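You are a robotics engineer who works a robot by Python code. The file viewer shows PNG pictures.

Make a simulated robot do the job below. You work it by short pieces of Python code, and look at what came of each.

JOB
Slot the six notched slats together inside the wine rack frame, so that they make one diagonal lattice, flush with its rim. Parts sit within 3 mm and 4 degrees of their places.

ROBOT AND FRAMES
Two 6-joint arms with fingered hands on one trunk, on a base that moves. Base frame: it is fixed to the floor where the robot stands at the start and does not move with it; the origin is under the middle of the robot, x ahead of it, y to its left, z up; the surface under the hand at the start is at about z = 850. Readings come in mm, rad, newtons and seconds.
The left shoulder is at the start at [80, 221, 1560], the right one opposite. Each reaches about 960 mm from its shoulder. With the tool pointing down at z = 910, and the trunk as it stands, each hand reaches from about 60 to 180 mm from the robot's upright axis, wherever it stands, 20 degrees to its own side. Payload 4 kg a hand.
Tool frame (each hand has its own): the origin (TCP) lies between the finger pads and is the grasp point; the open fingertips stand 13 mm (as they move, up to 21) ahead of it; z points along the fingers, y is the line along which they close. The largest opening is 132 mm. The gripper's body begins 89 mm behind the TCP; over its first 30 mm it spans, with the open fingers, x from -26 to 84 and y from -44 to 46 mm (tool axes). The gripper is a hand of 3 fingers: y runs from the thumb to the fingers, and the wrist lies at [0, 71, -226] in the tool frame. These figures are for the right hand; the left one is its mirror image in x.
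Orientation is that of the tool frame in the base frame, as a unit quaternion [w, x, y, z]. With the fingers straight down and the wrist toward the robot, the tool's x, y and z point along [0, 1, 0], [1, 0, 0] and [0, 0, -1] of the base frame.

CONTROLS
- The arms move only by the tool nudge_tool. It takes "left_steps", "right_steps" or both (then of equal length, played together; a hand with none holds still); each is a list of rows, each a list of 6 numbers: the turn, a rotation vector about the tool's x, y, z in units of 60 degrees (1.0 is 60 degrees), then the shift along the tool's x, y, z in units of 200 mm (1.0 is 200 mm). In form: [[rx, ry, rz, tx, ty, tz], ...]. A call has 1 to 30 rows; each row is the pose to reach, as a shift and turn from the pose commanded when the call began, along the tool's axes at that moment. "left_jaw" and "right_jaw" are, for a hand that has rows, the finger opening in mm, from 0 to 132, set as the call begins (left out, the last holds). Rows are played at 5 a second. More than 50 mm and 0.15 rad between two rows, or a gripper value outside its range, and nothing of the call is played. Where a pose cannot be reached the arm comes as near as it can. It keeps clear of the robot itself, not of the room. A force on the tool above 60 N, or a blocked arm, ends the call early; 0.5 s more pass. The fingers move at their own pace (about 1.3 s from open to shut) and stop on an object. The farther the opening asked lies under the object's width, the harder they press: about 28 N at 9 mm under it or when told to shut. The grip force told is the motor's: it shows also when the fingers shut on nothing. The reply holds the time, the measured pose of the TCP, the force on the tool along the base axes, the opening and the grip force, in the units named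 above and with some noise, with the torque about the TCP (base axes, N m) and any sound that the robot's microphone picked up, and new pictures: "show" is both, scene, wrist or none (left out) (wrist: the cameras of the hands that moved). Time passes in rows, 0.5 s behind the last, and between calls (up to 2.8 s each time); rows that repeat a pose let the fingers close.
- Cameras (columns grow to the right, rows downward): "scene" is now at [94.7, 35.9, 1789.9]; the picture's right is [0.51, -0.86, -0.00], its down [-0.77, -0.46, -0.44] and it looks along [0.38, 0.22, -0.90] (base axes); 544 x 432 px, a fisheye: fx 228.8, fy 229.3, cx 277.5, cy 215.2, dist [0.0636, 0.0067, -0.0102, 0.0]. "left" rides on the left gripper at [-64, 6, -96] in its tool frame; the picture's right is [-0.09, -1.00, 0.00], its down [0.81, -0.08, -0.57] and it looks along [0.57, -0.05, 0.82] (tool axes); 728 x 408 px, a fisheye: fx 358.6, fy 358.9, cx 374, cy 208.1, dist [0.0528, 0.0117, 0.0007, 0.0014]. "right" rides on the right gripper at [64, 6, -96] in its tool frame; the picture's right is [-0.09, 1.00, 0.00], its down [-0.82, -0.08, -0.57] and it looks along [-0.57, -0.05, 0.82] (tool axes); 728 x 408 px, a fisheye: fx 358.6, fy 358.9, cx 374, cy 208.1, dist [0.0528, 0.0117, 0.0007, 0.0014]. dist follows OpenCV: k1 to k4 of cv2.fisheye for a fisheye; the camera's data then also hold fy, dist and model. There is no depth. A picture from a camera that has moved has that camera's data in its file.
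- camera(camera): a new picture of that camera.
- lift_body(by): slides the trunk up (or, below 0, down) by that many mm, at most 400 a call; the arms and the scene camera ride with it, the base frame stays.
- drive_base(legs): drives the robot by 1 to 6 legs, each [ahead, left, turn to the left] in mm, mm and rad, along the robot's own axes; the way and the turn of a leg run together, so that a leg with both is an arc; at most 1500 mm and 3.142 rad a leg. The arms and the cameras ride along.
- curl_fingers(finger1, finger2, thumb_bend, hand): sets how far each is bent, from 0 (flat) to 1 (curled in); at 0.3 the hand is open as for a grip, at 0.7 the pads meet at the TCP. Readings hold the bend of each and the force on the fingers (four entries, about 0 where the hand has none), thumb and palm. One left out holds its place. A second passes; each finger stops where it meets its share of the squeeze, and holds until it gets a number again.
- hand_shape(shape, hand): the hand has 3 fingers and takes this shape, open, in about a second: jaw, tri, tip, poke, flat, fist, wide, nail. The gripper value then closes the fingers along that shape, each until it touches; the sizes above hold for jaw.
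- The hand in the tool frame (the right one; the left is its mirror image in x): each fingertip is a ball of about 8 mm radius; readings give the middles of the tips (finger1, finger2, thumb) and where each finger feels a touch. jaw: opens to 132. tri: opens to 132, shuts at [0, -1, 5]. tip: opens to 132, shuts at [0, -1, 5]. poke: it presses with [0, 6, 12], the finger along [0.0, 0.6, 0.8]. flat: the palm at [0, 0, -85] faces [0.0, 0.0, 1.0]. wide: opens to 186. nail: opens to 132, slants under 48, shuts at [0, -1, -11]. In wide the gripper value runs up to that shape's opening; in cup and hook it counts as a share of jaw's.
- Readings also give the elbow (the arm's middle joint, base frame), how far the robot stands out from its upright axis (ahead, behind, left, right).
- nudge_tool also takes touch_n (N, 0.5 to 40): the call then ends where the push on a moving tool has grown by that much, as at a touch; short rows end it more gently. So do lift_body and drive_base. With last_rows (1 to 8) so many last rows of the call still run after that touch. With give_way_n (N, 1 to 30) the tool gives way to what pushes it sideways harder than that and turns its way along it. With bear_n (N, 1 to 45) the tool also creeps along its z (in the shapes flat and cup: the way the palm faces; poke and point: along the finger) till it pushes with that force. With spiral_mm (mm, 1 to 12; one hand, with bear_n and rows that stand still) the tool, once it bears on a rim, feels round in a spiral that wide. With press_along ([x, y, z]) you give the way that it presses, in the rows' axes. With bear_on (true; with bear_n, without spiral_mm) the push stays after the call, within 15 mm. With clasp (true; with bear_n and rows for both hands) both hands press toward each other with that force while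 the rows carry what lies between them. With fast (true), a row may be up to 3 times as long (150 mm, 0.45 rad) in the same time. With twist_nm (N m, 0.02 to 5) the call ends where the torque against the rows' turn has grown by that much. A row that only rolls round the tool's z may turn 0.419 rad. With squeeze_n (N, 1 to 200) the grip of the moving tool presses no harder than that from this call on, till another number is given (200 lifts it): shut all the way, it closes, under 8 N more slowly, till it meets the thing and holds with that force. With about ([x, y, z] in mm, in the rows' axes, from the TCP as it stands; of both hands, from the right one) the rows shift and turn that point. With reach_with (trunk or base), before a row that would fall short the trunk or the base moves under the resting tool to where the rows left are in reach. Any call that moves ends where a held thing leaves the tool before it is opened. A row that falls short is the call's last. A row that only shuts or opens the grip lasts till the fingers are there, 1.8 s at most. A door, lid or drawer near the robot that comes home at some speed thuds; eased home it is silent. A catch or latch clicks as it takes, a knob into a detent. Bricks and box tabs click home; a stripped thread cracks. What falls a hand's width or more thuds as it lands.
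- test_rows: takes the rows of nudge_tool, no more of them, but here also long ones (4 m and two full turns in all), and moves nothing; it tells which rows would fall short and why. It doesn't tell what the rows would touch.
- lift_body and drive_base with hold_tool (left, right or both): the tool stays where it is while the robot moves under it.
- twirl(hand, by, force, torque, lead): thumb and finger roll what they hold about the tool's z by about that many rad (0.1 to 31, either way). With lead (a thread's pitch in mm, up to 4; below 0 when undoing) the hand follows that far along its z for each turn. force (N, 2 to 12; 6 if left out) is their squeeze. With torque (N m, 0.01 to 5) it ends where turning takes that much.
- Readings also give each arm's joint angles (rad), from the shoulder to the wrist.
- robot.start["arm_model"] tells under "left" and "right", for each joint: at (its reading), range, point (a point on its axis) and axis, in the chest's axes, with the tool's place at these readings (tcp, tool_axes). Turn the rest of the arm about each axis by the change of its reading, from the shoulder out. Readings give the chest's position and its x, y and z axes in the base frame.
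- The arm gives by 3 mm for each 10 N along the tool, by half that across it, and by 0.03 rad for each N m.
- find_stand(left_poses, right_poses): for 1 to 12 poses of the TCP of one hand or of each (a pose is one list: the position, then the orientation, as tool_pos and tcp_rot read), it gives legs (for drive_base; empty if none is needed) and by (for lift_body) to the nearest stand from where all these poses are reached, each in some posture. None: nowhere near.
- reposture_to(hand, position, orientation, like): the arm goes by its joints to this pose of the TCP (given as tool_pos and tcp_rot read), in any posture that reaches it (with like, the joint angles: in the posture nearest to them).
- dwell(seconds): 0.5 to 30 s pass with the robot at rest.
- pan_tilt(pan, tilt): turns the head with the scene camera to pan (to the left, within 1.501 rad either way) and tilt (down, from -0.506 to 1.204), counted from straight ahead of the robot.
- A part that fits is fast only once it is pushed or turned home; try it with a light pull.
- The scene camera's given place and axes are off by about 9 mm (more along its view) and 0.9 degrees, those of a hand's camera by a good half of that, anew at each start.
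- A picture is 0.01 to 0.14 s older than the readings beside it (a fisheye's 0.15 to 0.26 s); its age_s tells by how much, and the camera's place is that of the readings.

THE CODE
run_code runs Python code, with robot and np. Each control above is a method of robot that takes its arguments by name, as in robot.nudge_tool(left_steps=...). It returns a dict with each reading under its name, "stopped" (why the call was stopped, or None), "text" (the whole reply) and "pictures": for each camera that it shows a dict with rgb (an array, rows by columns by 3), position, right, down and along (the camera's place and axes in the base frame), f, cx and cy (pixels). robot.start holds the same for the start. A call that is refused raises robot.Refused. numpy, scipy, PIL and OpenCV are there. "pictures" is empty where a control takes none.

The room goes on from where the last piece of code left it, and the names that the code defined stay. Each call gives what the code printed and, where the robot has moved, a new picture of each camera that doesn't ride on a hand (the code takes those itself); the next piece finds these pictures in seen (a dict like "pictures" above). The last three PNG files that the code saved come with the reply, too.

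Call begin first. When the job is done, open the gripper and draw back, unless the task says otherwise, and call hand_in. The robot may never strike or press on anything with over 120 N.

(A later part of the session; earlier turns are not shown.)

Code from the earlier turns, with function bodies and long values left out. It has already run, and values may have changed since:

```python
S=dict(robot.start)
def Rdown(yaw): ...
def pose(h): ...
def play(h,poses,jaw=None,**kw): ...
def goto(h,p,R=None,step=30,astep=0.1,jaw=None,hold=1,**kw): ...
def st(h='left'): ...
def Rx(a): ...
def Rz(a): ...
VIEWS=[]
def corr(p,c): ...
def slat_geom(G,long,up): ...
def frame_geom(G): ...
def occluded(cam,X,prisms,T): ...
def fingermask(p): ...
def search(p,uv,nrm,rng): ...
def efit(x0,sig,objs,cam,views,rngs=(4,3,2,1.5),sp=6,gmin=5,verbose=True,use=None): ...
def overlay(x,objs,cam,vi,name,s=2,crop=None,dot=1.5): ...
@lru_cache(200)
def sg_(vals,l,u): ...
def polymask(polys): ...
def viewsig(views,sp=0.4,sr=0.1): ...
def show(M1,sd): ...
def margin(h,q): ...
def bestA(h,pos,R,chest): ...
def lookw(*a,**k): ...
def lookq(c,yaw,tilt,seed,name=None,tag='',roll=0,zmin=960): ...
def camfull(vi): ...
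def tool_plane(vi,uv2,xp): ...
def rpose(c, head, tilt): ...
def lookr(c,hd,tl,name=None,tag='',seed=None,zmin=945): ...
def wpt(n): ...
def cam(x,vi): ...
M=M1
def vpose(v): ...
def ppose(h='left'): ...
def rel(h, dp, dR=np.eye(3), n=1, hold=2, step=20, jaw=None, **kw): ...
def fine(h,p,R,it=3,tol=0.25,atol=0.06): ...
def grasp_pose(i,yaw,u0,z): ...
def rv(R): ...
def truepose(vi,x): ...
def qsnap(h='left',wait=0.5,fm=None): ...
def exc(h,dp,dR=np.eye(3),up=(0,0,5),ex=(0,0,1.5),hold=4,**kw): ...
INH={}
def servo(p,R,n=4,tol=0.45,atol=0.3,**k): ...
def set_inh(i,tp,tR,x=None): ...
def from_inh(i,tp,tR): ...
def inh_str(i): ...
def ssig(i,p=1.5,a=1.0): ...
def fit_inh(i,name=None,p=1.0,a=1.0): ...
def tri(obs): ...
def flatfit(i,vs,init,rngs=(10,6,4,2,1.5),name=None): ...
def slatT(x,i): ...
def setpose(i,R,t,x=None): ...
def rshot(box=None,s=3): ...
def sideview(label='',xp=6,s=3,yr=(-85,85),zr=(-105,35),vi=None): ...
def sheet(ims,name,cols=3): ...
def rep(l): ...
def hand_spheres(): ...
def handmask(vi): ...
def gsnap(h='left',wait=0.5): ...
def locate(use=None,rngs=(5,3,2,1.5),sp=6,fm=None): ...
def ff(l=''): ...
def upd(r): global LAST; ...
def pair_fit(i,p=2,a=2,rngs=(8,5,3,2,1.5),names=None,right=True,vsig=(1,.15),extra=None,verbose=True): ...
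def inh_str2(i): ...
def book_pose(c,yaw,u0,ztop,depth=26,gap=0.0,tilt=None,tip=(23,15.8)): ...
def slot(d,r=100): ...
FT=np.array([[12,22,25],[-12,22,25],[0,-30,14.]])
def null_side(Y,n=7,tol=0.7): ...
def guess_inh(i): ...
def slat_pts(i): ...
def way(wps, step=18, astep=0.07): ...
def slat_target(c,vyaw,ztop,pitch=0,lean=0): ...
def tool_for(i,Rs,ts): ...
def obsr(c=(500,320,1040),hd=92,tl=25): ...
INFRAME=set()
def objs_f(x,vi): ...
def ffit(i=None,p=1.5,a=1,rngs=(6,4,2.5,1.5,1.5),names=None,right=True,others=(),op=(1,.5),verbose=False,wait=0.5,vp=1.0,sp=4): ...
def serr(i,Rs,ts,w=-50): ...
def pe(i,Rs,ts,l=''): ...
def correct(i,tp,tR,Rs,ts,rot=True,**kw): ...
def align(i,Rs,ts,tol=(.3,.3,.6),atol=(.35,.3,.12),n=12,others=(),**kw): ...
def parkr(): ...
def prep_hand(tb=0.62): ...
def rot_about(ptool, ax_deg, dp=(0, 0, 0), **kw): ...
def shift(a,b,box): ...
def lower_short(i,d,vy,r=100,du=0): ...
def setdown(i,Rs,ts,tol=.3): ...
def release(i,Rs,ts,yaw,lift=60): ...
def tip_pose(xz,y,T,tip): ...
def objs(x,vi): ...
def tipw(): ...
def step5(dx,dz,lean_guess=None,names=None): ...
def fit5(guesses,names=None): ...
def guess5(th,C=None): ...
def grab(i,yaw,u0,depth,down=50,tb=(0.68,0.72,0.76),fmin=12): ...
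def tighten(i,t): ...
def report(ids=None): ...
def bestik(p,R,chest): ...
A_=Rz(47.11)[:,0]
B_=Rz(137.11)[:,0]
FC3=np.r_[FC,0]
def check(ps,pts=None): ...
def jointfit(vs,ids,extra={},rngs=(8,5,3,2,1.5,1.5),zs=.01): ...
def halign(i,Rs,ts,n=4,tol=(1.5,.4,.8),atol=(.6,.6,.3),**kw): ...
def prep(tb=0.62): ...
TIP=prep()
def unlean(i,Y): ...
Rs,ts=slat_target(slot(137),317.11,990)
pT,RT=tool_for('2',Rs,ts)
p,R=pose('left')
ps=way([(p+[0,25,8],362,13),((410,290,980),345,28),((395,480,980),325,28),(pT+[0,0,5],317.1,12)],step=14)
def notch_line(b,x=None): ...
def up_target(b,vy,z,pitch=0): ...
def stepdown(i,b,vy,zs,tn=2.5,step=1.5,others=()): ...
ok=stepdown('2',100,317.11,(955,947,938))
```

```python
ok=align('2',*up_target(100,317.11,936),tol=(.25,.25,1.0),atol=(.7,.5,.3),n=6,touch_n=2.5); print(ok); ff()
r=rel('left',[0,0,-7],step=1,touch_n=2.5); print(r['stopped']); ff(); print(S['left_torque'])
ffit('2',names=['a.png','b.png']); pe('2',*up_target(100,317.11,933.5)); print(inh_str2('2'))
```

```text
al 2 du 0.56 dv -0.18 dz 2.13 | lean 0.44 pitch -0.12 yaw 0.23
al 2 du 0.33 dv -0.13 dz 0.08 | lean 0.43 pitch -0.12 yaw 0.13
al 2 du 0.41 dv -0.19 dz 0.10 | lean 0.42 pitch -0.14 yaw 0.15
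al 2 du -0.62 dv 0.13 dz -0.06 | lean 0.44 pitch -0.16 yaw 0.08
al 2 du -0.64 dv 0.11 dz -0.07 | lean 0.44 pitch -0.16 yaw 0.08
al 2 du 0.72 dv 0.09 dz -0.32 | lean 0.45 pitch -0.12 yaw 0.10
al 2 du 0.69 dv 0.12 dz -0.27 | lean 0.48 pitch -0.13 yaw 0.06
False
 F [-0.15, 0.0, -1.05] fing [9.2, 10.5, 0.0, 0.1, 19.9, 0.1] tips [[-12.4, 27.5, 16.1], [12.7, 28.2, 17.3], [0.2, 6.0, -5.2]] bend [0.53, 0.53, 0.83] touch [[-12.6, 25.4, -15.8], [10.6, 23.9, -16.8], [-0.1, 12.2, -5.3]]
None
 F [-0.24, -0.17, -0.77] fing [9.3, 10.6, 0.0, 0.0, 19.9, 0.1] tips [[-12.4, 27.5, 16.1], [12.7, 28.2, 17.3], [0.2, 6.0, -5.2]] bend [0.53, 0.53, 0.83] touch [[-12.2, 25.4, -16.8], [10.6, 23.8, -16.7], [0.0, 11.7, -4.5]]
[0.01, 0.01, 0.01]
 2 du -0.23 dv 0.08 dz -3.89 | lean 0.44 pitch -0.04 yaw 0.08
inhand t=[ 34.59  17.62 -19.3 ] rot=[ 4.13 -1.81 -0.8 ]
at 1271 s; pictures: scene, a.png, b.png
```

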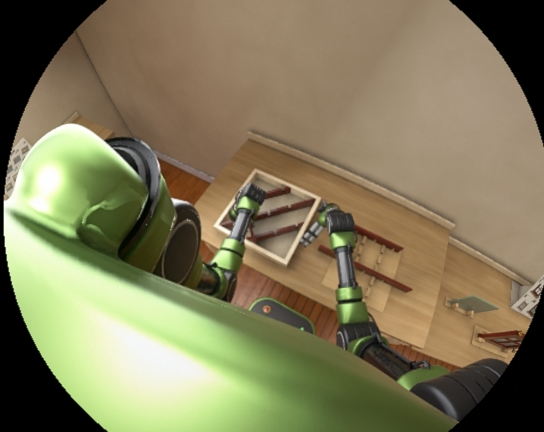

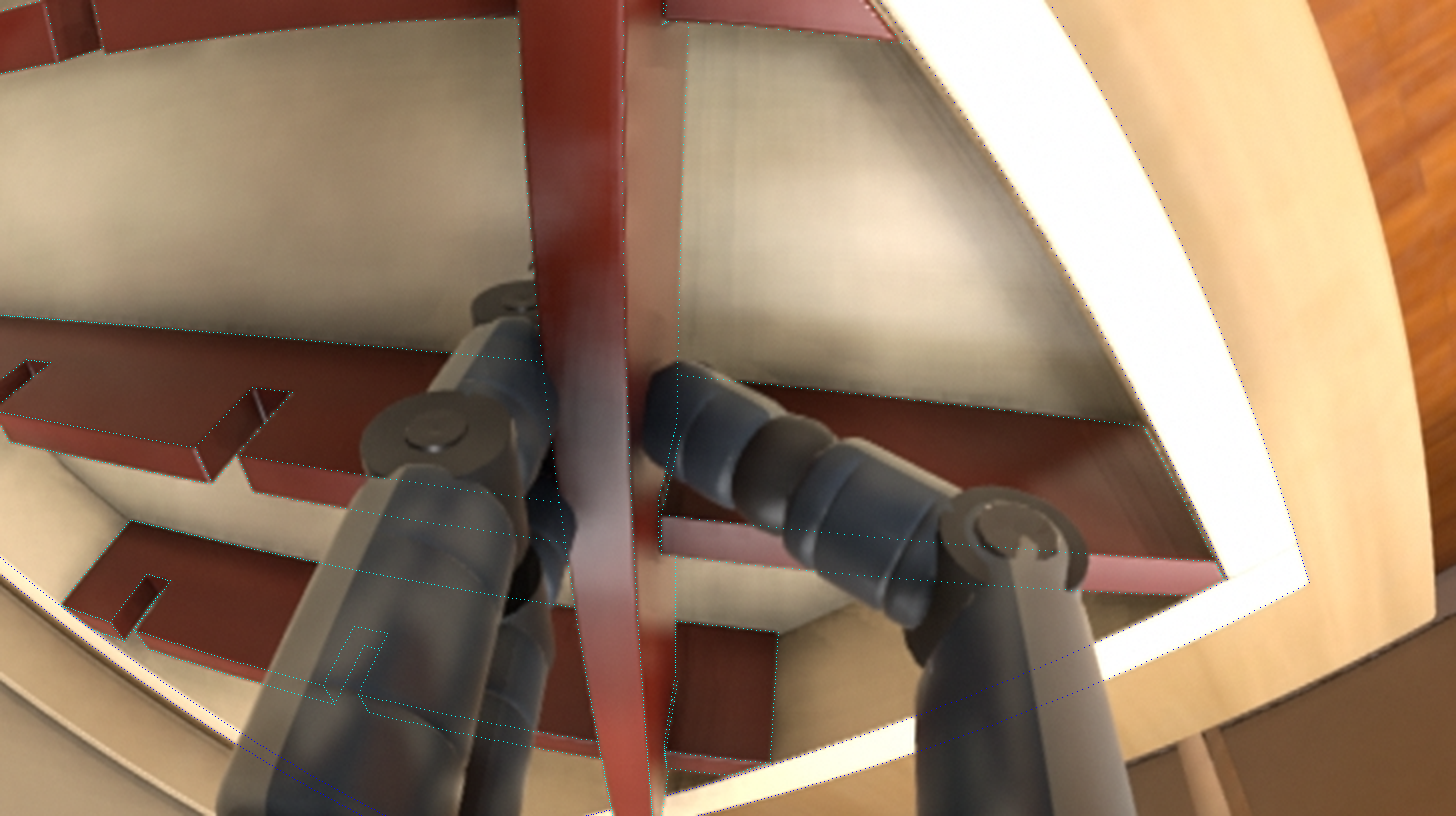

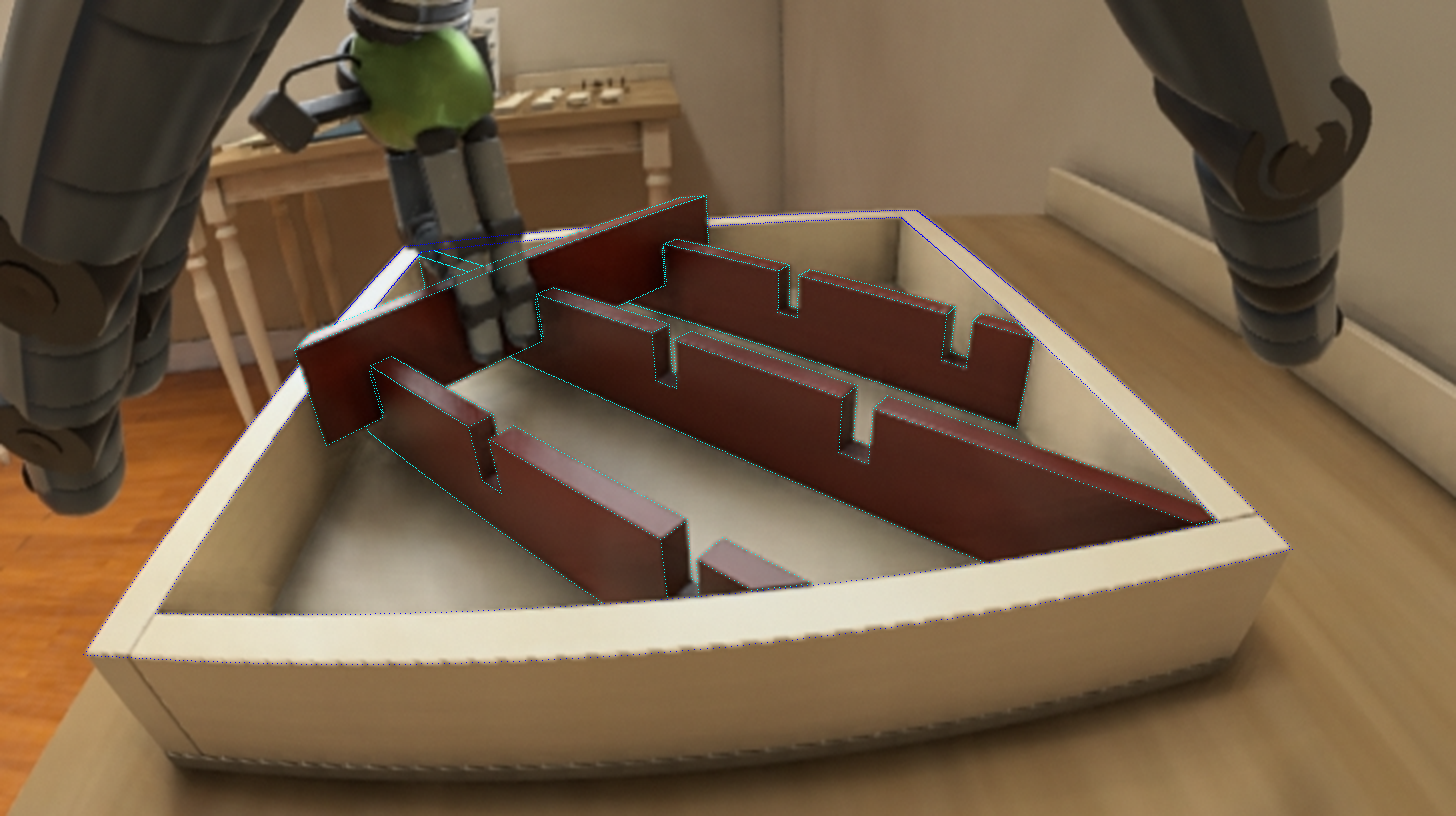

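```python
ok=stepdown('2',100,317.11,(920,911),tn=4,step=2)
ffit('2'); pe('2',*up_target(100,317.11,908.7))
if ok:
    r=rel('left',[0,0,-3.5],step=.8,touch_n=3); print(r['stopped']); ff()
ffit('2',names=['a.png','b.png'],others=('1','4','5')); pe('2',*up_target(100,317.11,908.7)); print(inh_str2('2')); report('1452')
```

```text
2 du -0.30 dv 0.06 dz 9.61 | lean 0.44 pitch -0.03 yaw 0.09
920 None [0.64, -0.23, -0.67] [-0.01, 0.06, 0.03] [9.6, 10.9, 0.0, 0.0, 19.6, 0.1]
 2 du 0.48 dv 0.22 dz 8.90 | lean 0.64 pitch -0.29 yaw 0.03
911 None [-0.03, 0.07, -0.87] [-0.02, 0.01, -0.04] [9.7, 10.9, 0.0, 0.1, 20.2, 0.0]
 2 du 0.21 dv 0.57 dz 2.33 | lean 0.85 pitch -0.37 yaw 0.00
None
 F [-0.27, -0.06, 1.38] fing [9.8, 11.1, 0.0, 0.0, 21.0, 0.0] tips [[-11.8, 28.5, 15.8], [11.0, 28.9, 16.8], [0.2, 6.0, -5.2]] bend [0.53, 0.53, 0.83] touch [[-11.7, 24.7, -16.6], [11.4, 25.5, -18.1], [0.1, 11.5, -5.1]]
 2 du 0.14 dv 0.53 dz -0.02 | lean 0.91 pitch -0.05 yaw 0.03
inhand t=[ 34.65  18.05 -19.7 ] rot=[ 3.7  -1.91 -0.74]
1 a -100.42 b -0.28 top 908.78 yaw -0.00 lean -0.23 pitch 0.00
4 a 99.31 b -0.25 top 908.52 yaw 0.17 lean 0.06 pitch 0.00
5 a -0.31 b -0.33 top 908.66 yaw -0.02 lean 0.01 pitch 0.00
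2 a -0.73 b 99.98 top 908.68 yaw 0.03 lean 0.91 pitch -0.05
at 1280 s; pictures: scene, a.png, b.png
```

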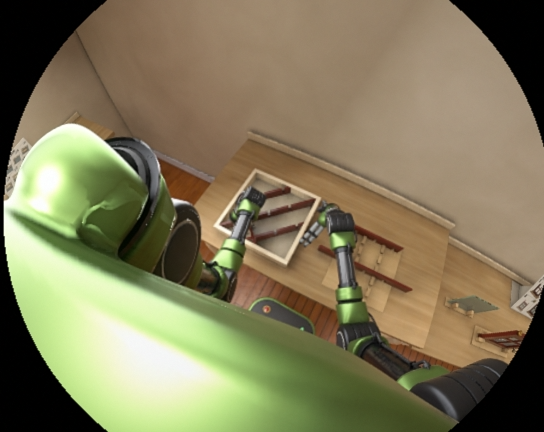

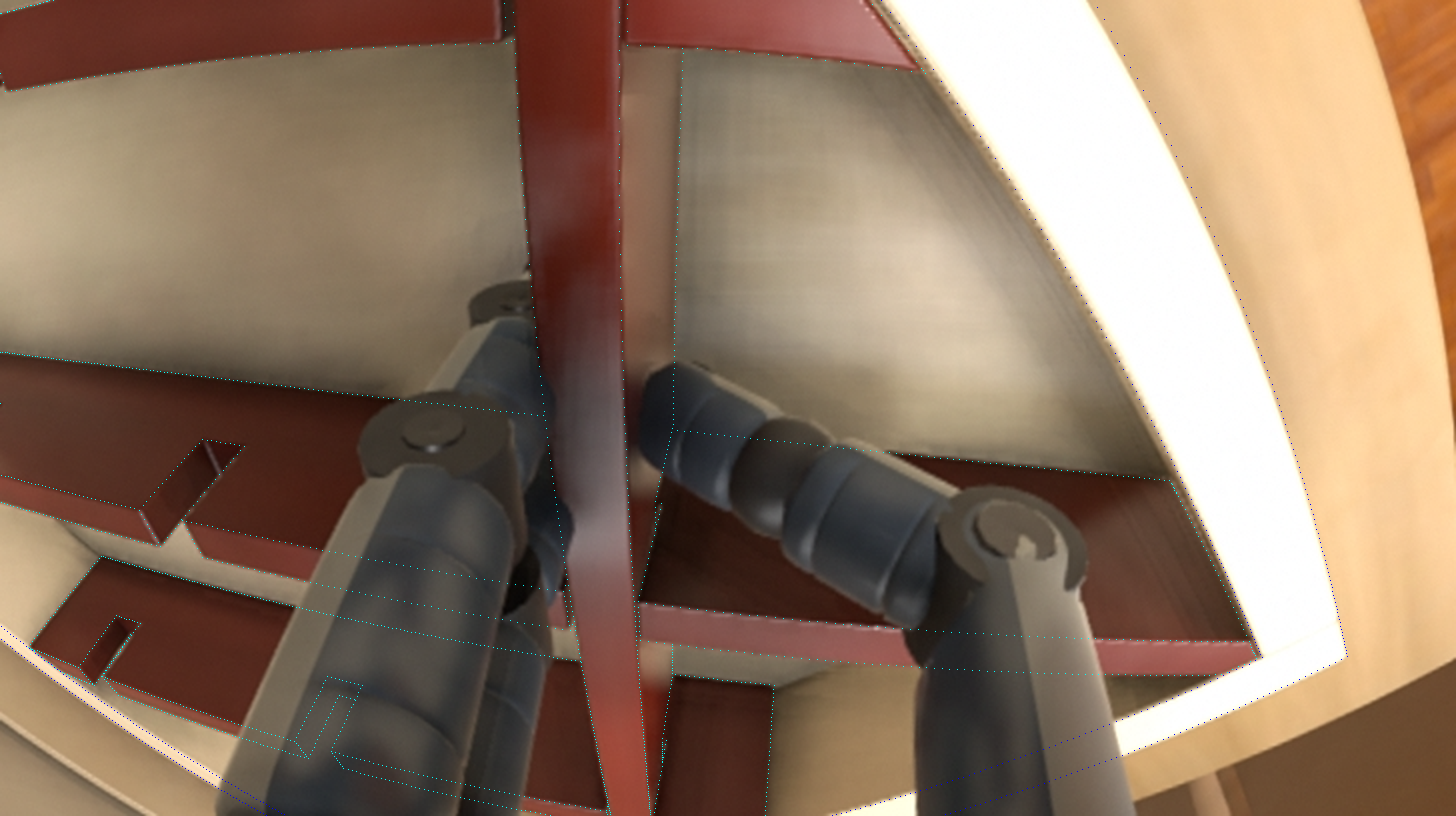

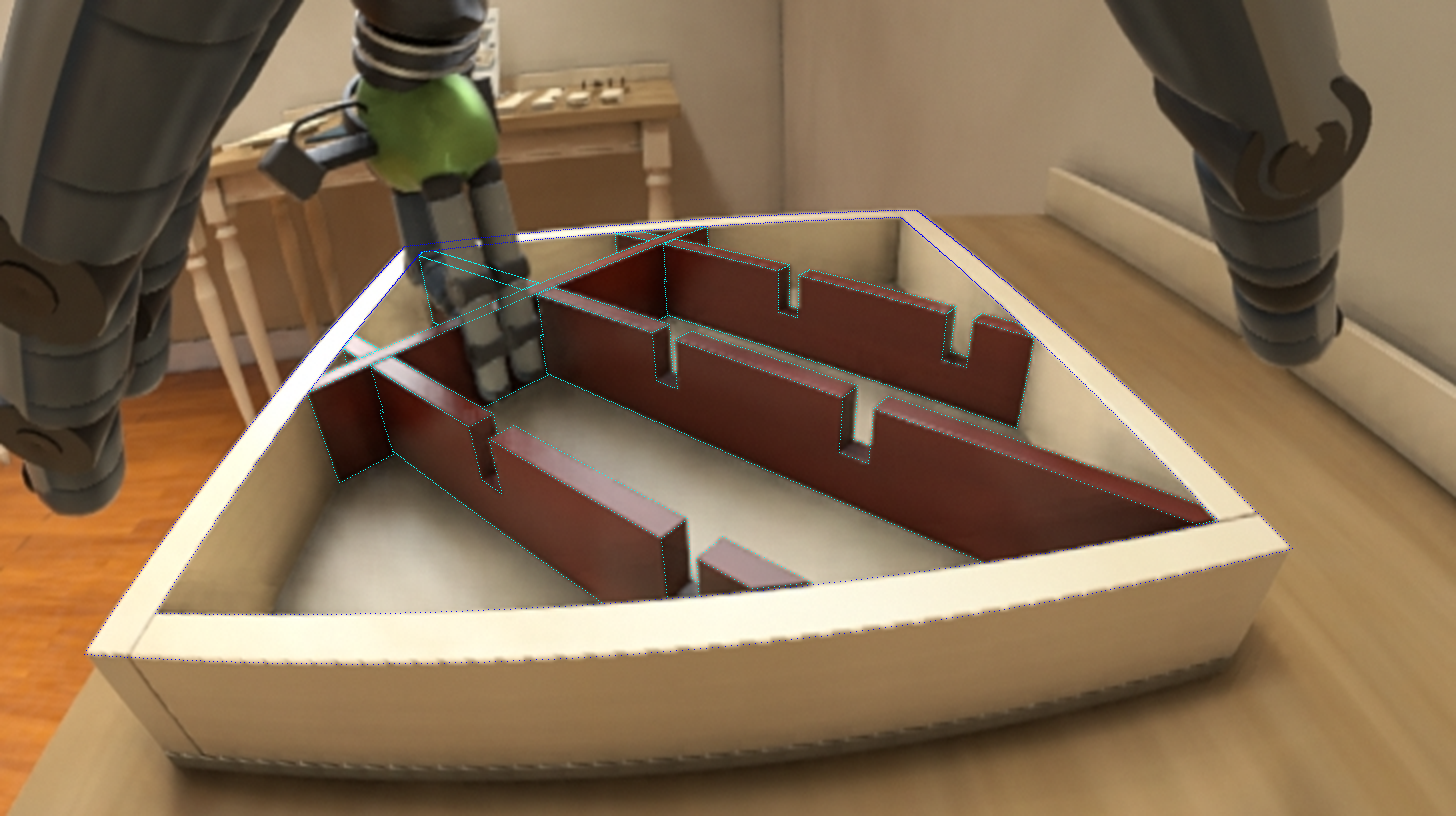

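```python
def soft_release(i,yaw,lift=70):
    Y=Rdown(yaw)[:,1]
    for k in range(5):
        b=S['left_bend'][2]
        upd(robot.curl_fingers(thumb_bend=float(round(b-0.018,3)),hand='left')); upd(robot.dwell(seconds=.8))
        f=np.dot(S['left_mean force'],Y); print('thumb',S['left_bend'],S['left_finger forces'],'side %.2f'%f)
        if S['left_finger forces'][4]<1: break
        if abs(f)>.7: rel('left',Y*np.sign(f)*1.0)
    INH.pop(i,None); INFRAME.add(i)
    upd(robot.curl_fingers(thumb_bend=0.74,hand='left'))
    rel('left',Y*3,step=1.5)
    upd(robot.curl_fingers(thumb_bend=0.64,hand='left'))
    rel('left',Y*4,step=2); ff('free')
    r=rel('left',[0,0,lift],step=10,touch_n=3); print(r['stopped'])
soft_release('2',317.1,lift=60)
ffit('2',p=1,a=.5,others=('1','4','5'),names=['a.png','b.png']); report(); st('left')
```

```text
thumb [0.52, 0.52, 0.79] [1.1, 1.6, 0.1, 0.1, 0.1, 0.0] side 2.40
STOPPED: stopped in row 5 (left hand): the held thing left the tool; the commanded pose is now the measured one
free F [-0.14, 0.35, -0.03] fing [0.0, 0.0, 0.0, 0.0, 0.0, 0.1] tips [[-12.6, 29.2, 15.9], [11.6, 28.7, 17.1], [-0.3, -19.2, 4.2]] bend [0.53, 0.53, 0.65] touch None
None
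1 a -100.49 b 0.42 top 908.78 yaw 0.11 lean -0.27 pitch 0.00
2 a -0.69 b 99.68 top 908.35 yaw 0.05 lean 0.29 pitch -0.06
4 a 99.45 b 0.17 top 908.52 yaw 0.05 lean 0.02 pitch 0.00
5 a -0.21 b -0.05 top 908.66 yaw -0.02 lean 0.06 pitch 0.00
left t=1290 pos [388.7 669.8 944.4] yaw -43.62 z [ 0.082 -0.034 -0.996] F [0.6, -0.2, -0.1] T [0.0, 0.04, -0.02] open 35.7 grip 0.0 q [ 0.26 -0.08  0.    1.67 -0.56 -1.87 -1.11]
at 1290 s; pictures: scene, a.png, b.png
```

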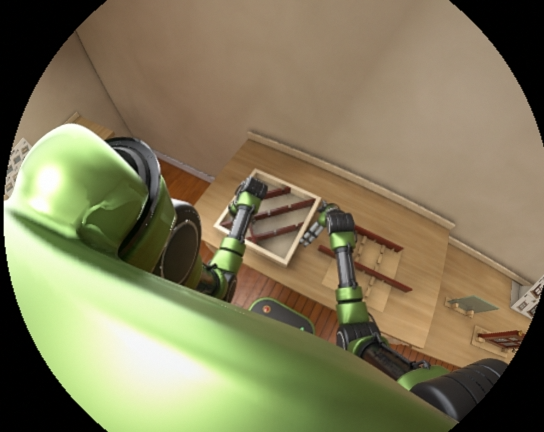

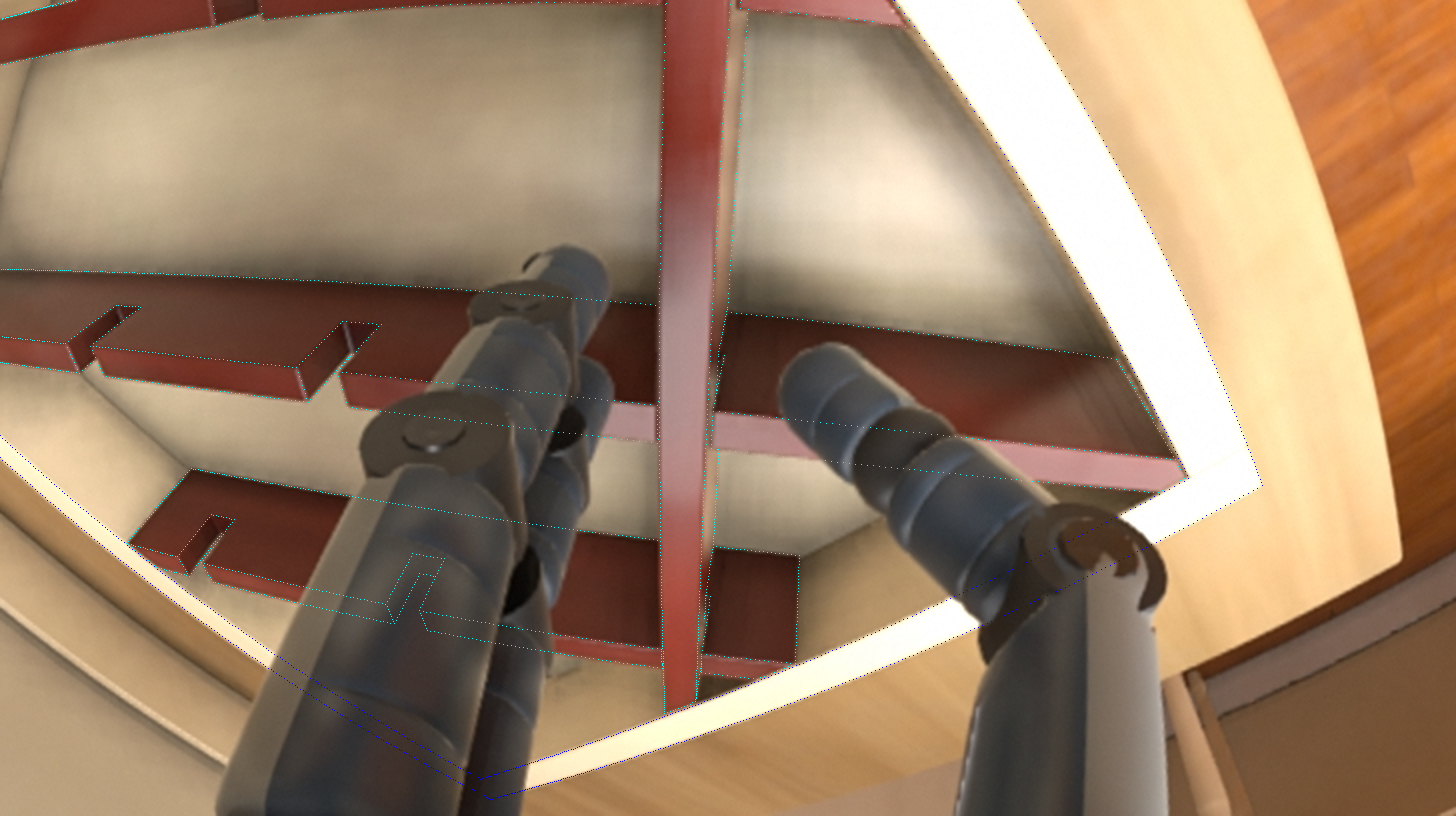

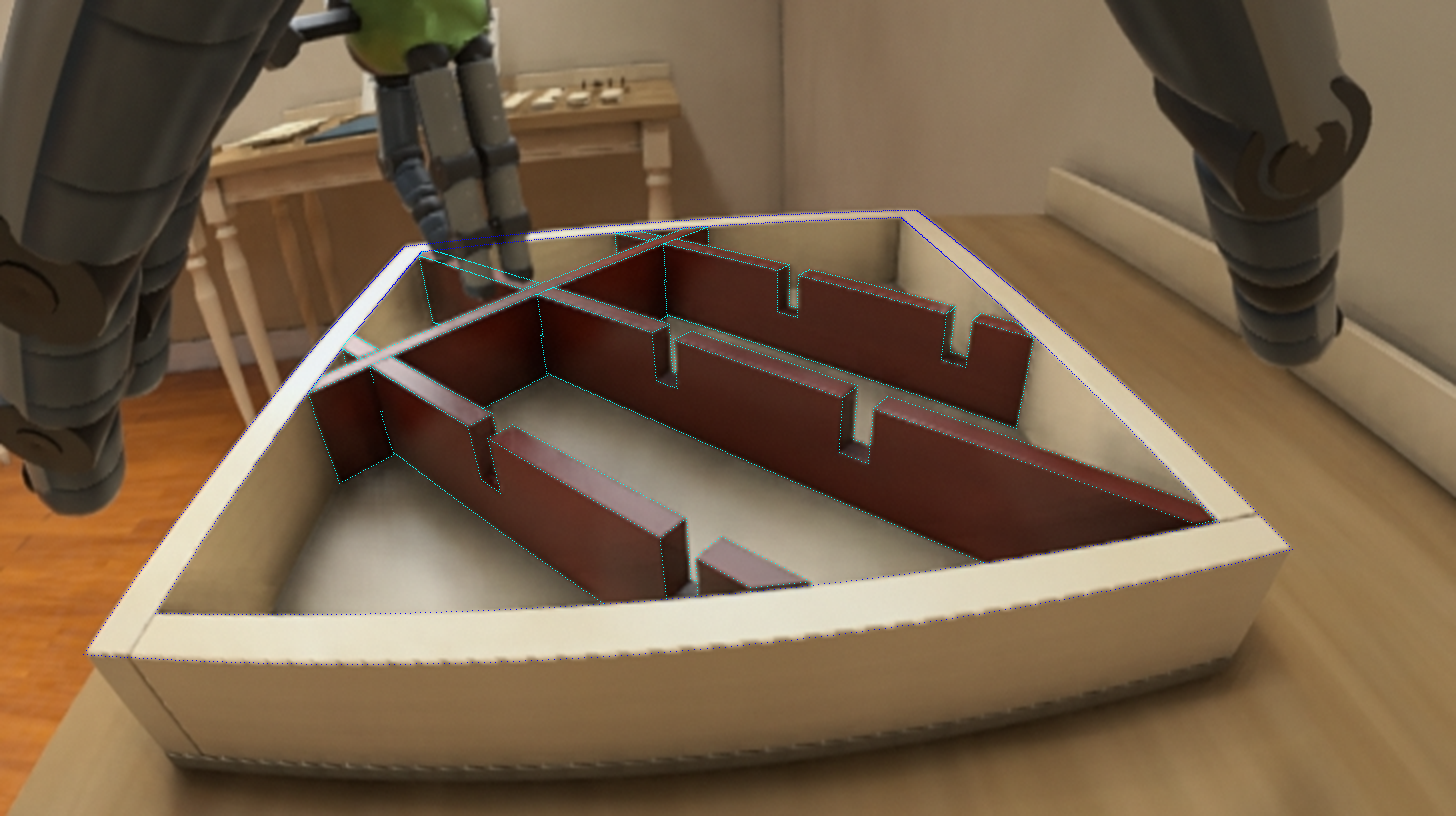

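```python
VS1=[len(VIEWS)-2,len(VIEWS)-1]
p,R=pose('left')
for wp in ([(p+[0,0,25],317,14),(FC3-A_*60+B_*40+[0,0,995],317,28)],[(FC3-A_*60-B_*50+[0,0,985],317,30)],[(FC3-A_*100+B_*0+[0,0,1005],317,32)]):
    ps=way(wp)
    if check(ps,FT):
        play('left',ps+[ps[-1]]); vi=gsnap(wait=.8); VS1.append(vi)
for j in '145': M[j+'lean']=0; M[j+'pitch']=0
sd=jointfit(VS1,'1452',{'2z':.5}); report(); print(np.round(notch_line(0),2)); print(np.round(notch_line(-100),2))
c3=np.array([M['3x'],M['3y']])
g3,_=book_pose(c3,2.1,0,907,depth=33,gap=4,tilt=10.5,tip=TIP); print(g3)
for cy in (313,280,250):
  for cz in (1560,1540,1520,1500,1480):
    out=[]
    for dp,t in (([0,-12,0],10.5),([-18,-12,0],5),([0,0,55],10.5),([-18,-12,25],5)):
        b=bestik(g3+dp,Rdown(2.1)@Rx(-t),[2.5,cy,cz]); out.append('  -- ' if b is None else '%5.2f'%b[0])
    print(cy,cz,out)
```

```text
ik worst 0.0 margin 0.13 q end [ 0.3  -0.13  0.    1.87 -0.19 -1.84 -1.09] minz 952 x range 368..456
ik worst 0.0 margin 0.16 q end [ 0.11 -0.01  0.    1.71 -0.14 -1.81 -0.88] minz 958 x range 421..522
ik worst 0.0 margin 0.17 q end [ 0.17 -0.19  0.    1.94 -0.11 -1.84 -0.94] minz 977 x range 414..506
1 a -100.47 b 0.14 top 908.78 yaw -0.13 lean 0.00 pitch 0.00
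2 a -0.45 b 99.66 top 908.47 yaw 0.07 lean 0.29 pitch -0.06
4 a 99.39 b 0.09 top 908.52 yaw 0.02 lean 0.00 pitch 0.00
5 a -0.23 b -0.15 top 908.66 yaw -0.02 lean 0.00 pitch 0.00
[[-0.47  0.14]
 [-0.23 -0.15]
 [-0.61  0.09]]
[[-0.7   0.14]
 [-0.28 -0.15]
 [-0.56  0.09]]
[475.    118.737 886.17 ]
313 1560 ['  -- ', '  -- ', ' 0.33', '  -- ']
313 1540 ['  -- ', '  -- ', ' 0.24', '  -- ']
313 1520 [' 0.18', '  -- ', ' 0.17', ' 0.29']
313 1500 [' 0.35', ' 0.33', ' 0.11', ' 0.20']
313 1480 [' 0.26', ' 0.22', ' 0.05', ' 0.12']
280 1560 ['  -- ', '  -- ', ' 0.23', ' 0.37']
280 1540 [' 0.43', ' 0.32', ' 0.16', ' 0.26']
280 1520 [' 0.32', ' 0.28', ' 0.09', ' 0.17']
280 1500 [' 0.24', ' 0.19', ' 0.04', ' 0.10']
280 1480 [' 0.17', ' 0.12', '  -- ', ' 0.04']
250 1560 [' 0.42', ' 0.39', ' 0.16', ' 0.25']
250 1540 [' 0.32', ' 0.27', ' 0.10', ' 0.17']
250 1520 [' 0.24', ' 0.19', ' 0.04', ' 0.10']
250 1500 [' 0.17', ' 0.12', '  -- ', ' 0.04']
250 1480 [' 0.10', ' 0.05', '  -- ', '  -- ']
at 1298 s; pictures: scene
```

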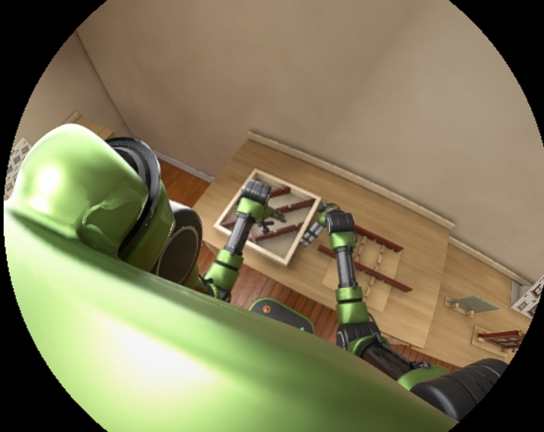

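```python
parkr(); TIP=prep(); print(TIP)
gp,gR=book_pose(c3,2.1,-10,907,depth=30,gap=4,tilt=10.5,tip=TIP); print(gp)
ps=way([((430,480,1000),332,32),((450,250,990),358,28),(gp+[0,0,75],362.1,20)])
if check(ps,FT):
    play('left',ps+[ps[-1]]); st('left')
    r=upd(robot.lift_body(by=-78,hold_tool='left')); print(r['stopped'],S['chest position']); st('left'); st('right')
    goto('left',gp+[0,0,52],gR,step=10,hold=2); st('left')
    pt,Rt,vi,Mx=locate(rngs=(10,6,4,2.5,1.5)); print(pt-(gp+[0,0,52]),rv(gR@Rt.T))
    overlay(Mx,objs,cam,vi,'a.png')
```

```text
[[-12.1, 24.8, 16.0], [12.1, 23.7, 15.8], [-0.6, 21.2, 2.0]] [[-12.2, 14.0, 14.4], [12.4, 12.2, 15.3], [0.1, -21.2, 3.4]]
[[-12.0, 23.2, 15.8], [11.7, 25.2, 16.0], [-0.3, 21.8, 2.0]] [[-11.9, 9.5, 15.1], [12.2, 13.8, 14.8], [-0.9, -22.1, 3.6]]
[[-12.4, 25.8, 17.2], [11.7, 25.2, 15.4], [0.3, 23.5, 0.9]] [[-11.1, 16.6, 15.3], [12.1, 14.0, 15.1], [0.9, -22.9, 4.4]]
[[-11.7, 23.4, 15.8], [11.9, 23.4, 15.8], [-0.4, 21.4, 2.5]] [[-12.1, 14.8, 15.0], [11.5, 15.0, 15.4], [0.5, -22.0, 4.2]]
(np.float64(14.9), np.float64(15.2))
[474.593 108.715 889.23 ]
ik worst 0.0 margin 0.10 q end [-0.84  0.61  0.    0.79  0.27 -1.62  0.86] minz 941 x range 414..504
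left t=1329 pos [474.7 107.8 965.9] yaw 2.15 z [ 0.343  0.012 -0.939] F [0.8, 0.0, -0.7] T [0.0, -0.01, -0.05] open 25.8 grip 0.0 q [-0.84  0.59  0.    0.82  0.26 -1.64  0.87]
None [3.8, 312.0, 1507.9]
left t=1331 pos [475.2 105.8 965.3] yaw 2.15 z [ 0.345  0.012 -0.938] F [-0.5, -0.3, 0.1] T [-0.02, -0.01, -0.01] open 25.8 grip 0.1 q [-0.84  0.55  0.    1.12  0.28 -1.88  0.93]
right t=1331 pos [ 495.3 -137.6 1117. ] yaw 107.94 z [ 0.56   0.183 -0.808] F [-0.5, 0.2, -0.5] T [0.02, 0.01, -0.02] open 186.2 grip 0.1 q [ 0.65 -0.01  0.    2.2   0.   -1.29 -2.3 ]
left t=1332 pos [474.9 110.1 941.6] yaw 2.29 z [ 0.182  0.005 -0.983] F [0.8, -0.1, 0.1] T [-0.04, -0.02, 0.0] open 25.8 grip 0.1 q [-0.79  0.64  0.    0.88  0.39 -1.87  0.87]
[0.164 0.695 0.531] [ 0.217 -0.029  0.139]
at 1333 s; pictures: scene, a.png
```

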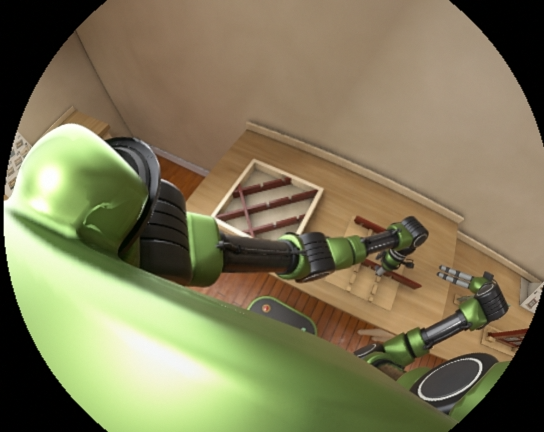

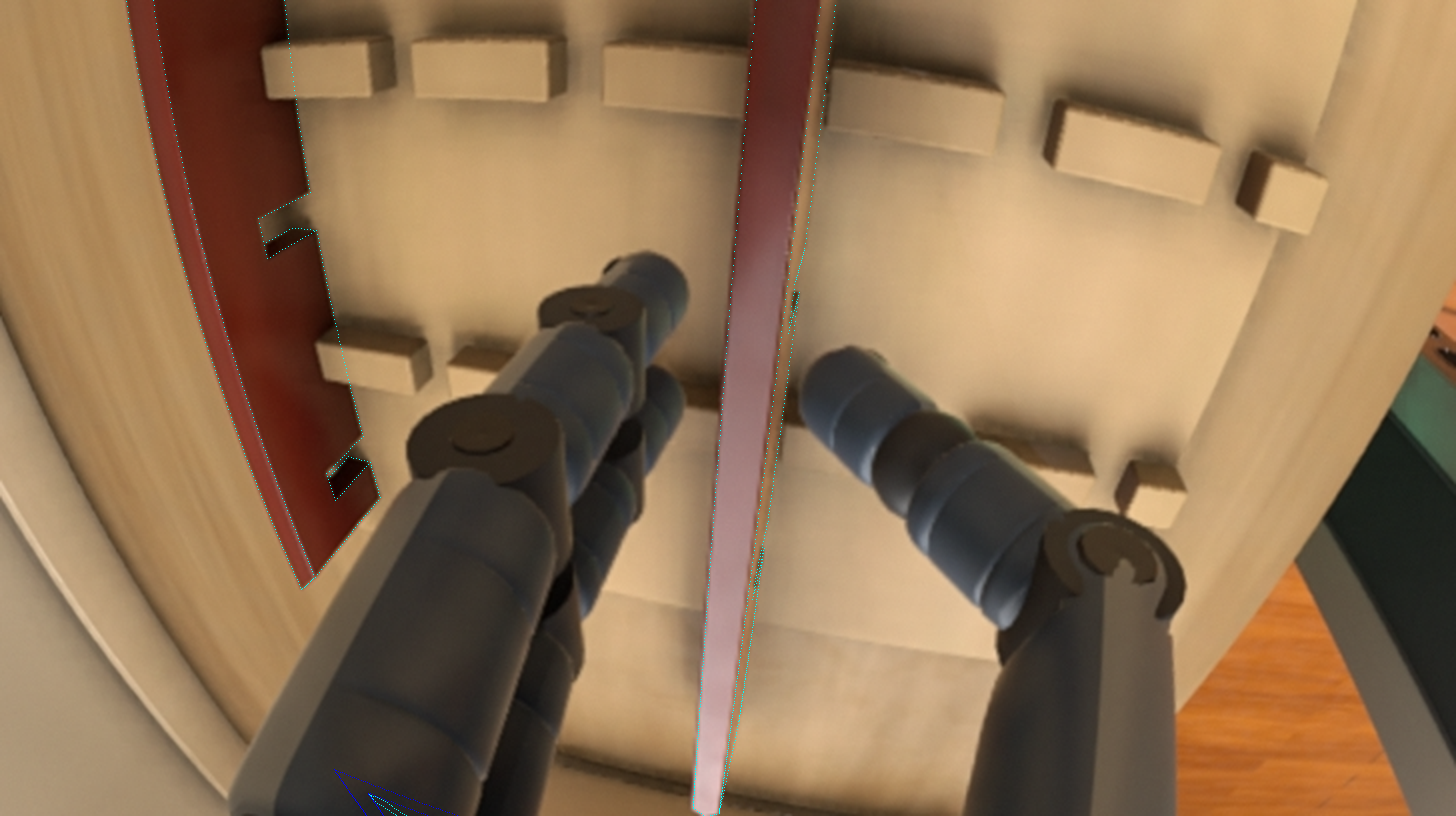

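```python
X=Rdown(2.1)[:,0]; Y=Rdown(2.1)[:,1]
gp,gR=book_pose(c3,2.1,0,907,depth=30,gap=4,tilt=10.5,tip=TIP)
servo(gp+[0,0,52],gR,tol=.7,atol=.5)
ok=grab('3',2.1,0,30,down=52,tb=(0.68,0.72),fmin=5); print(ok)
if ok:
    r=rel('left',X*23+[0,0,1.0],step=3,touch_n=4); print(r['stopped']); ff('slid')
    pair_fit('3',right=False,p=3,a=2,rngs=(14,10,6,3,2,1.5),names=['a.png'])
```

```text
servo [-0.48  9.29 -0.64] [ 0.21 -0.01  0.13]
servo [ 0.02 -0.73  0.36] [0.18 0.02 0.1 ]
servo [-0.64 -0.34  0.31] [0.17 0.09 0.11]
down F [0.01, 0.12, -0.06] fing [0.1, 0.0, 0.0, 0.0, 0.0, 0.0] tips [[-12.1, 14.8, 15.0], [11.5, 15.0, 15.4], [0.5, -22.0, 4.2]] bend [0.61, 0.61, 0.62] touch None
0.68 F [1.09, 0.18, 0.02] fing [0.6, 0.6, 0.1, 0.0, 0.0, 0.0] tips [[-12.1, 14.8, 15.0], [11.5, 15.0, 15.4], [-0.2, -12.9, 4.0]] bend [0.61, 0.61, 0.68] touch [[-11.6, 8.2, 14.8], [12.6, 8.3, 14.7], None]
STOPPED: stopped in row 3 (left hand): the held thing left the tool; the commanded pose is now the measured one
side -0.05 nulled F [0.28, 0.1, 0.0] fing [0.2, 0.2, 0.0, 0.0, 0.0, 0.1] tips [[-12.1, 14.8, 15.0], [11.5, 15.0, 15.4], [-0.2, -12.9, 4.0]] bend [0.61, 0.61, 0.68] touch None
0.72 F [-2.94, 0.0, -0.19] fing [2.8, 2.8, 0.0, 0.0, 8.5, 0.0] tips [[-11.3, 18.2, 15.8], [11.7, 17.1, 15.4], [-0.5, -5.4, 2.9]] bend [0.59, 0.59, 0.72] touch [[-11.5, 16.0, -12.1], [11.3, 15.5, -12.0], [0.0, 1.3, 3.9]]
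side -1.45 side -0.05 nulled F [-0.12, -0.14, -0.01] fing [3.3, 3.6, 0.0, 0.1, 7.1, 0.0] tips [[-12.0, 20.1, 16.1], [12.8, 20.0, 16.4], [0.5, -4.2, 1.7]] bend [0.58, 0.58, 0.72] touch [[-11.6, 17.6, -11.0], [12.0, 16.9, -10.5], [-0.3, 2.9, 2.2]]
n 303 median|r| 0.20 frac>1: 0.03
3 {'3x': '473.83±0.46', '3y': '118.44±1.01', '3z': '906.10±1.22', '3yaw': '1.97±0.14', '3lean': '1.06±0.23', '3pitch': '-0.65±0.62'} inhand t=[  0.28  11.5  -15.28] rot=[ 9.22 -0.62  0.01]
True
None
slid F [-0.62, -0.3, 0.13] fing [3.5, 3.6, 0.1, 0.0, 7.7, 0.1] tips [[-12.0, 20.1, 16.1], [12.8, 20.0, 16.4], [-0.3, -3.3, 1.5]] bend [0.58, 0.58, 0.73] touch [[-11.8, 17.4, -11.8], [11.9, 17.7, -12.8], [1.1, 3.4, 2.9]]
n 282 median|r| 0.23 frac>1: 0.00
3 {'3x': '474.09±0.45', '3y': '143.54±1.07', '3z': '903.41±1.02', '3yaw': '1.97±0.15', '3lean': '0.73±0.24', '3pitch': '-0.94±0.46'} inhand t=[  1.77  11.85 -12.61] rot=[ 9.58 -0.89 -0.01]
at 1356 s; pictures: scene, a.png
```

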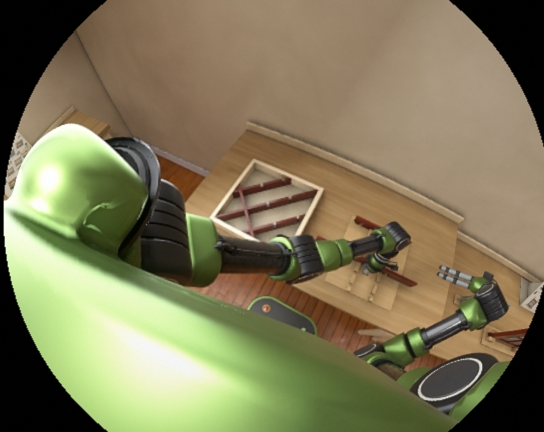

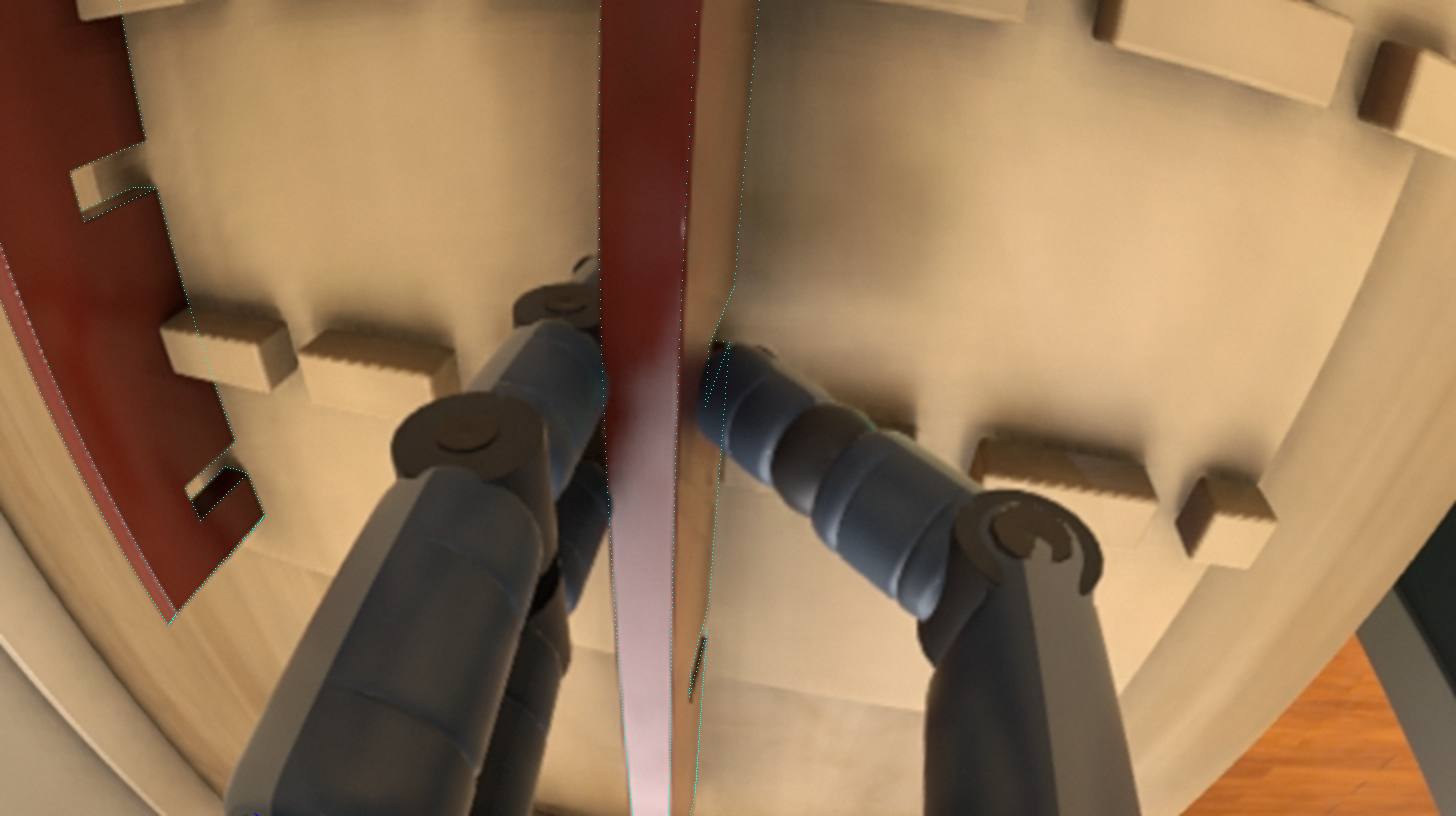

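```python
upd(robot.curl_fingers(thumb_bend=0.62,hand='left')); INH.pop('3')
rel('left',Y*4,step=1.5); ff('free')
r=rel('left',[0,0,52],step=8,touch_n=3); print(r['stopped'])
M['3z']=906; M['3pitch']=0; M['3y']=141.7; M['3lean']=0.3
TIP=prep(); print(TIP)
c3=np.array([M['3x'],M['3y']])
gp,gR=book_pose(c3,2.1,-32.5,907,depth=34,gap=4,tilt=10.5,tip=TIP); print(gp)
goto('left',gp+[0,0,56],gR,step=10,hold=2)
vl=gsnap(); sig={'3x':1,'3y':2,'3yaw':.3,'3lean':.5}; sig.update(viewsig([vl],1,.15))
Mx,sd,data=efit(M,sig,objs,cam,[vl],rngs=(8,5,3,2,1.5),sp=4,verbose=False); print({k:'%.2f±%.2f'%(Mx[k],sd[k]) for k in sd if k[0]!='v'})
for k in sig: M[k]=Mx[k]
overlay(M,objs,cam,vl,'a.png')
```

```text
free F [-0.11, -0.25, 0.18] fing [0.1, 0.0, 0.0, 0.1, 0.1, 0.1] tips [[-12.0, 20.1, 16.1], [12.8, 20.0, 16.4], [0.3, -22.6, 4.2]] bend [0.58, 0.58, 0.62] touch None
None
[[-12.2, 25.1, 16.6], [11.9, 26.0, 15.4], [-0.5, 24.1, 1.1]] [[-12.4, 9.8, 14.0], [11.7, 12.3, 14.3], [0.3, -21.7, 3.9]]
[[-12.7, 26.2, 15.2], [12.1, 26.8, 15.8], [0.1, 24.0, 0.8]] [[-12.0, 16.2, 16.1], [11.6, 17.6, 15.0], [0.4, -21.2, 3.8]]
[[-11.3, 26.5, 16.1], [11.5, 27.9, 17.3], [-0.8, 23.8, 0.4]] [[-11.7, 17.5, 16.0], [12.6, 16.1, 15.7], [-0.1, -22.0, 3.6]]
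[[-12.7, 24.4, 16.4], [12.8, 25.2, 16.4], [-0.6, 21.9, 2.4]] [[-12.2, 14.8, 14.8], [11.7, 10.7, 13.9], [-0.6, -22.3, 4.8]]
[[-11.9, 24.6, 15.5], [11.6, 24.8, 15.7], [0.6, 21.7, 2.2]] [[-12.0, 11.0, 14.1], [12.4, 16.4, 14.6], [-0.3, -22.3, 3.7]]
[[-12.2, 26.4, 17.6], [12.1, 27.3, 15.7], [-0.3, 23.7, -0.6]] [[-12.2, 17.1, 16.4], [12.4, 15.8, 14.3], [-0.2, -21.8, 4.2]]
[[-11.9, 26.0, 16.0], [11.8, 26.2, 16.0], [0.4, 24.2, 1.6]] [[-12.2, 13.8, 15.1], [12.3, 15.8, 14.8], [0.2, -22.5, 3.7]]
[[-11.8, 23.9, 16.3], [12.0, 24.2, 15.9], [0.6, 21.9, 1.7]] [[-11.6, 13.5, 14.9], [12.5, 14.0, 15.2], [-0.1, -21.6, 3.4]]
(np.float64(13.75), np.float64(15.05))
[477.019 109.285 885.292]
{'3x': '474.60±0.41', '3y': '141.81±1.95', '3yaw': '2.37±0.12', '3lean': '1.50±0.30'}
at 1402 s; pictures: scene, a.png
```

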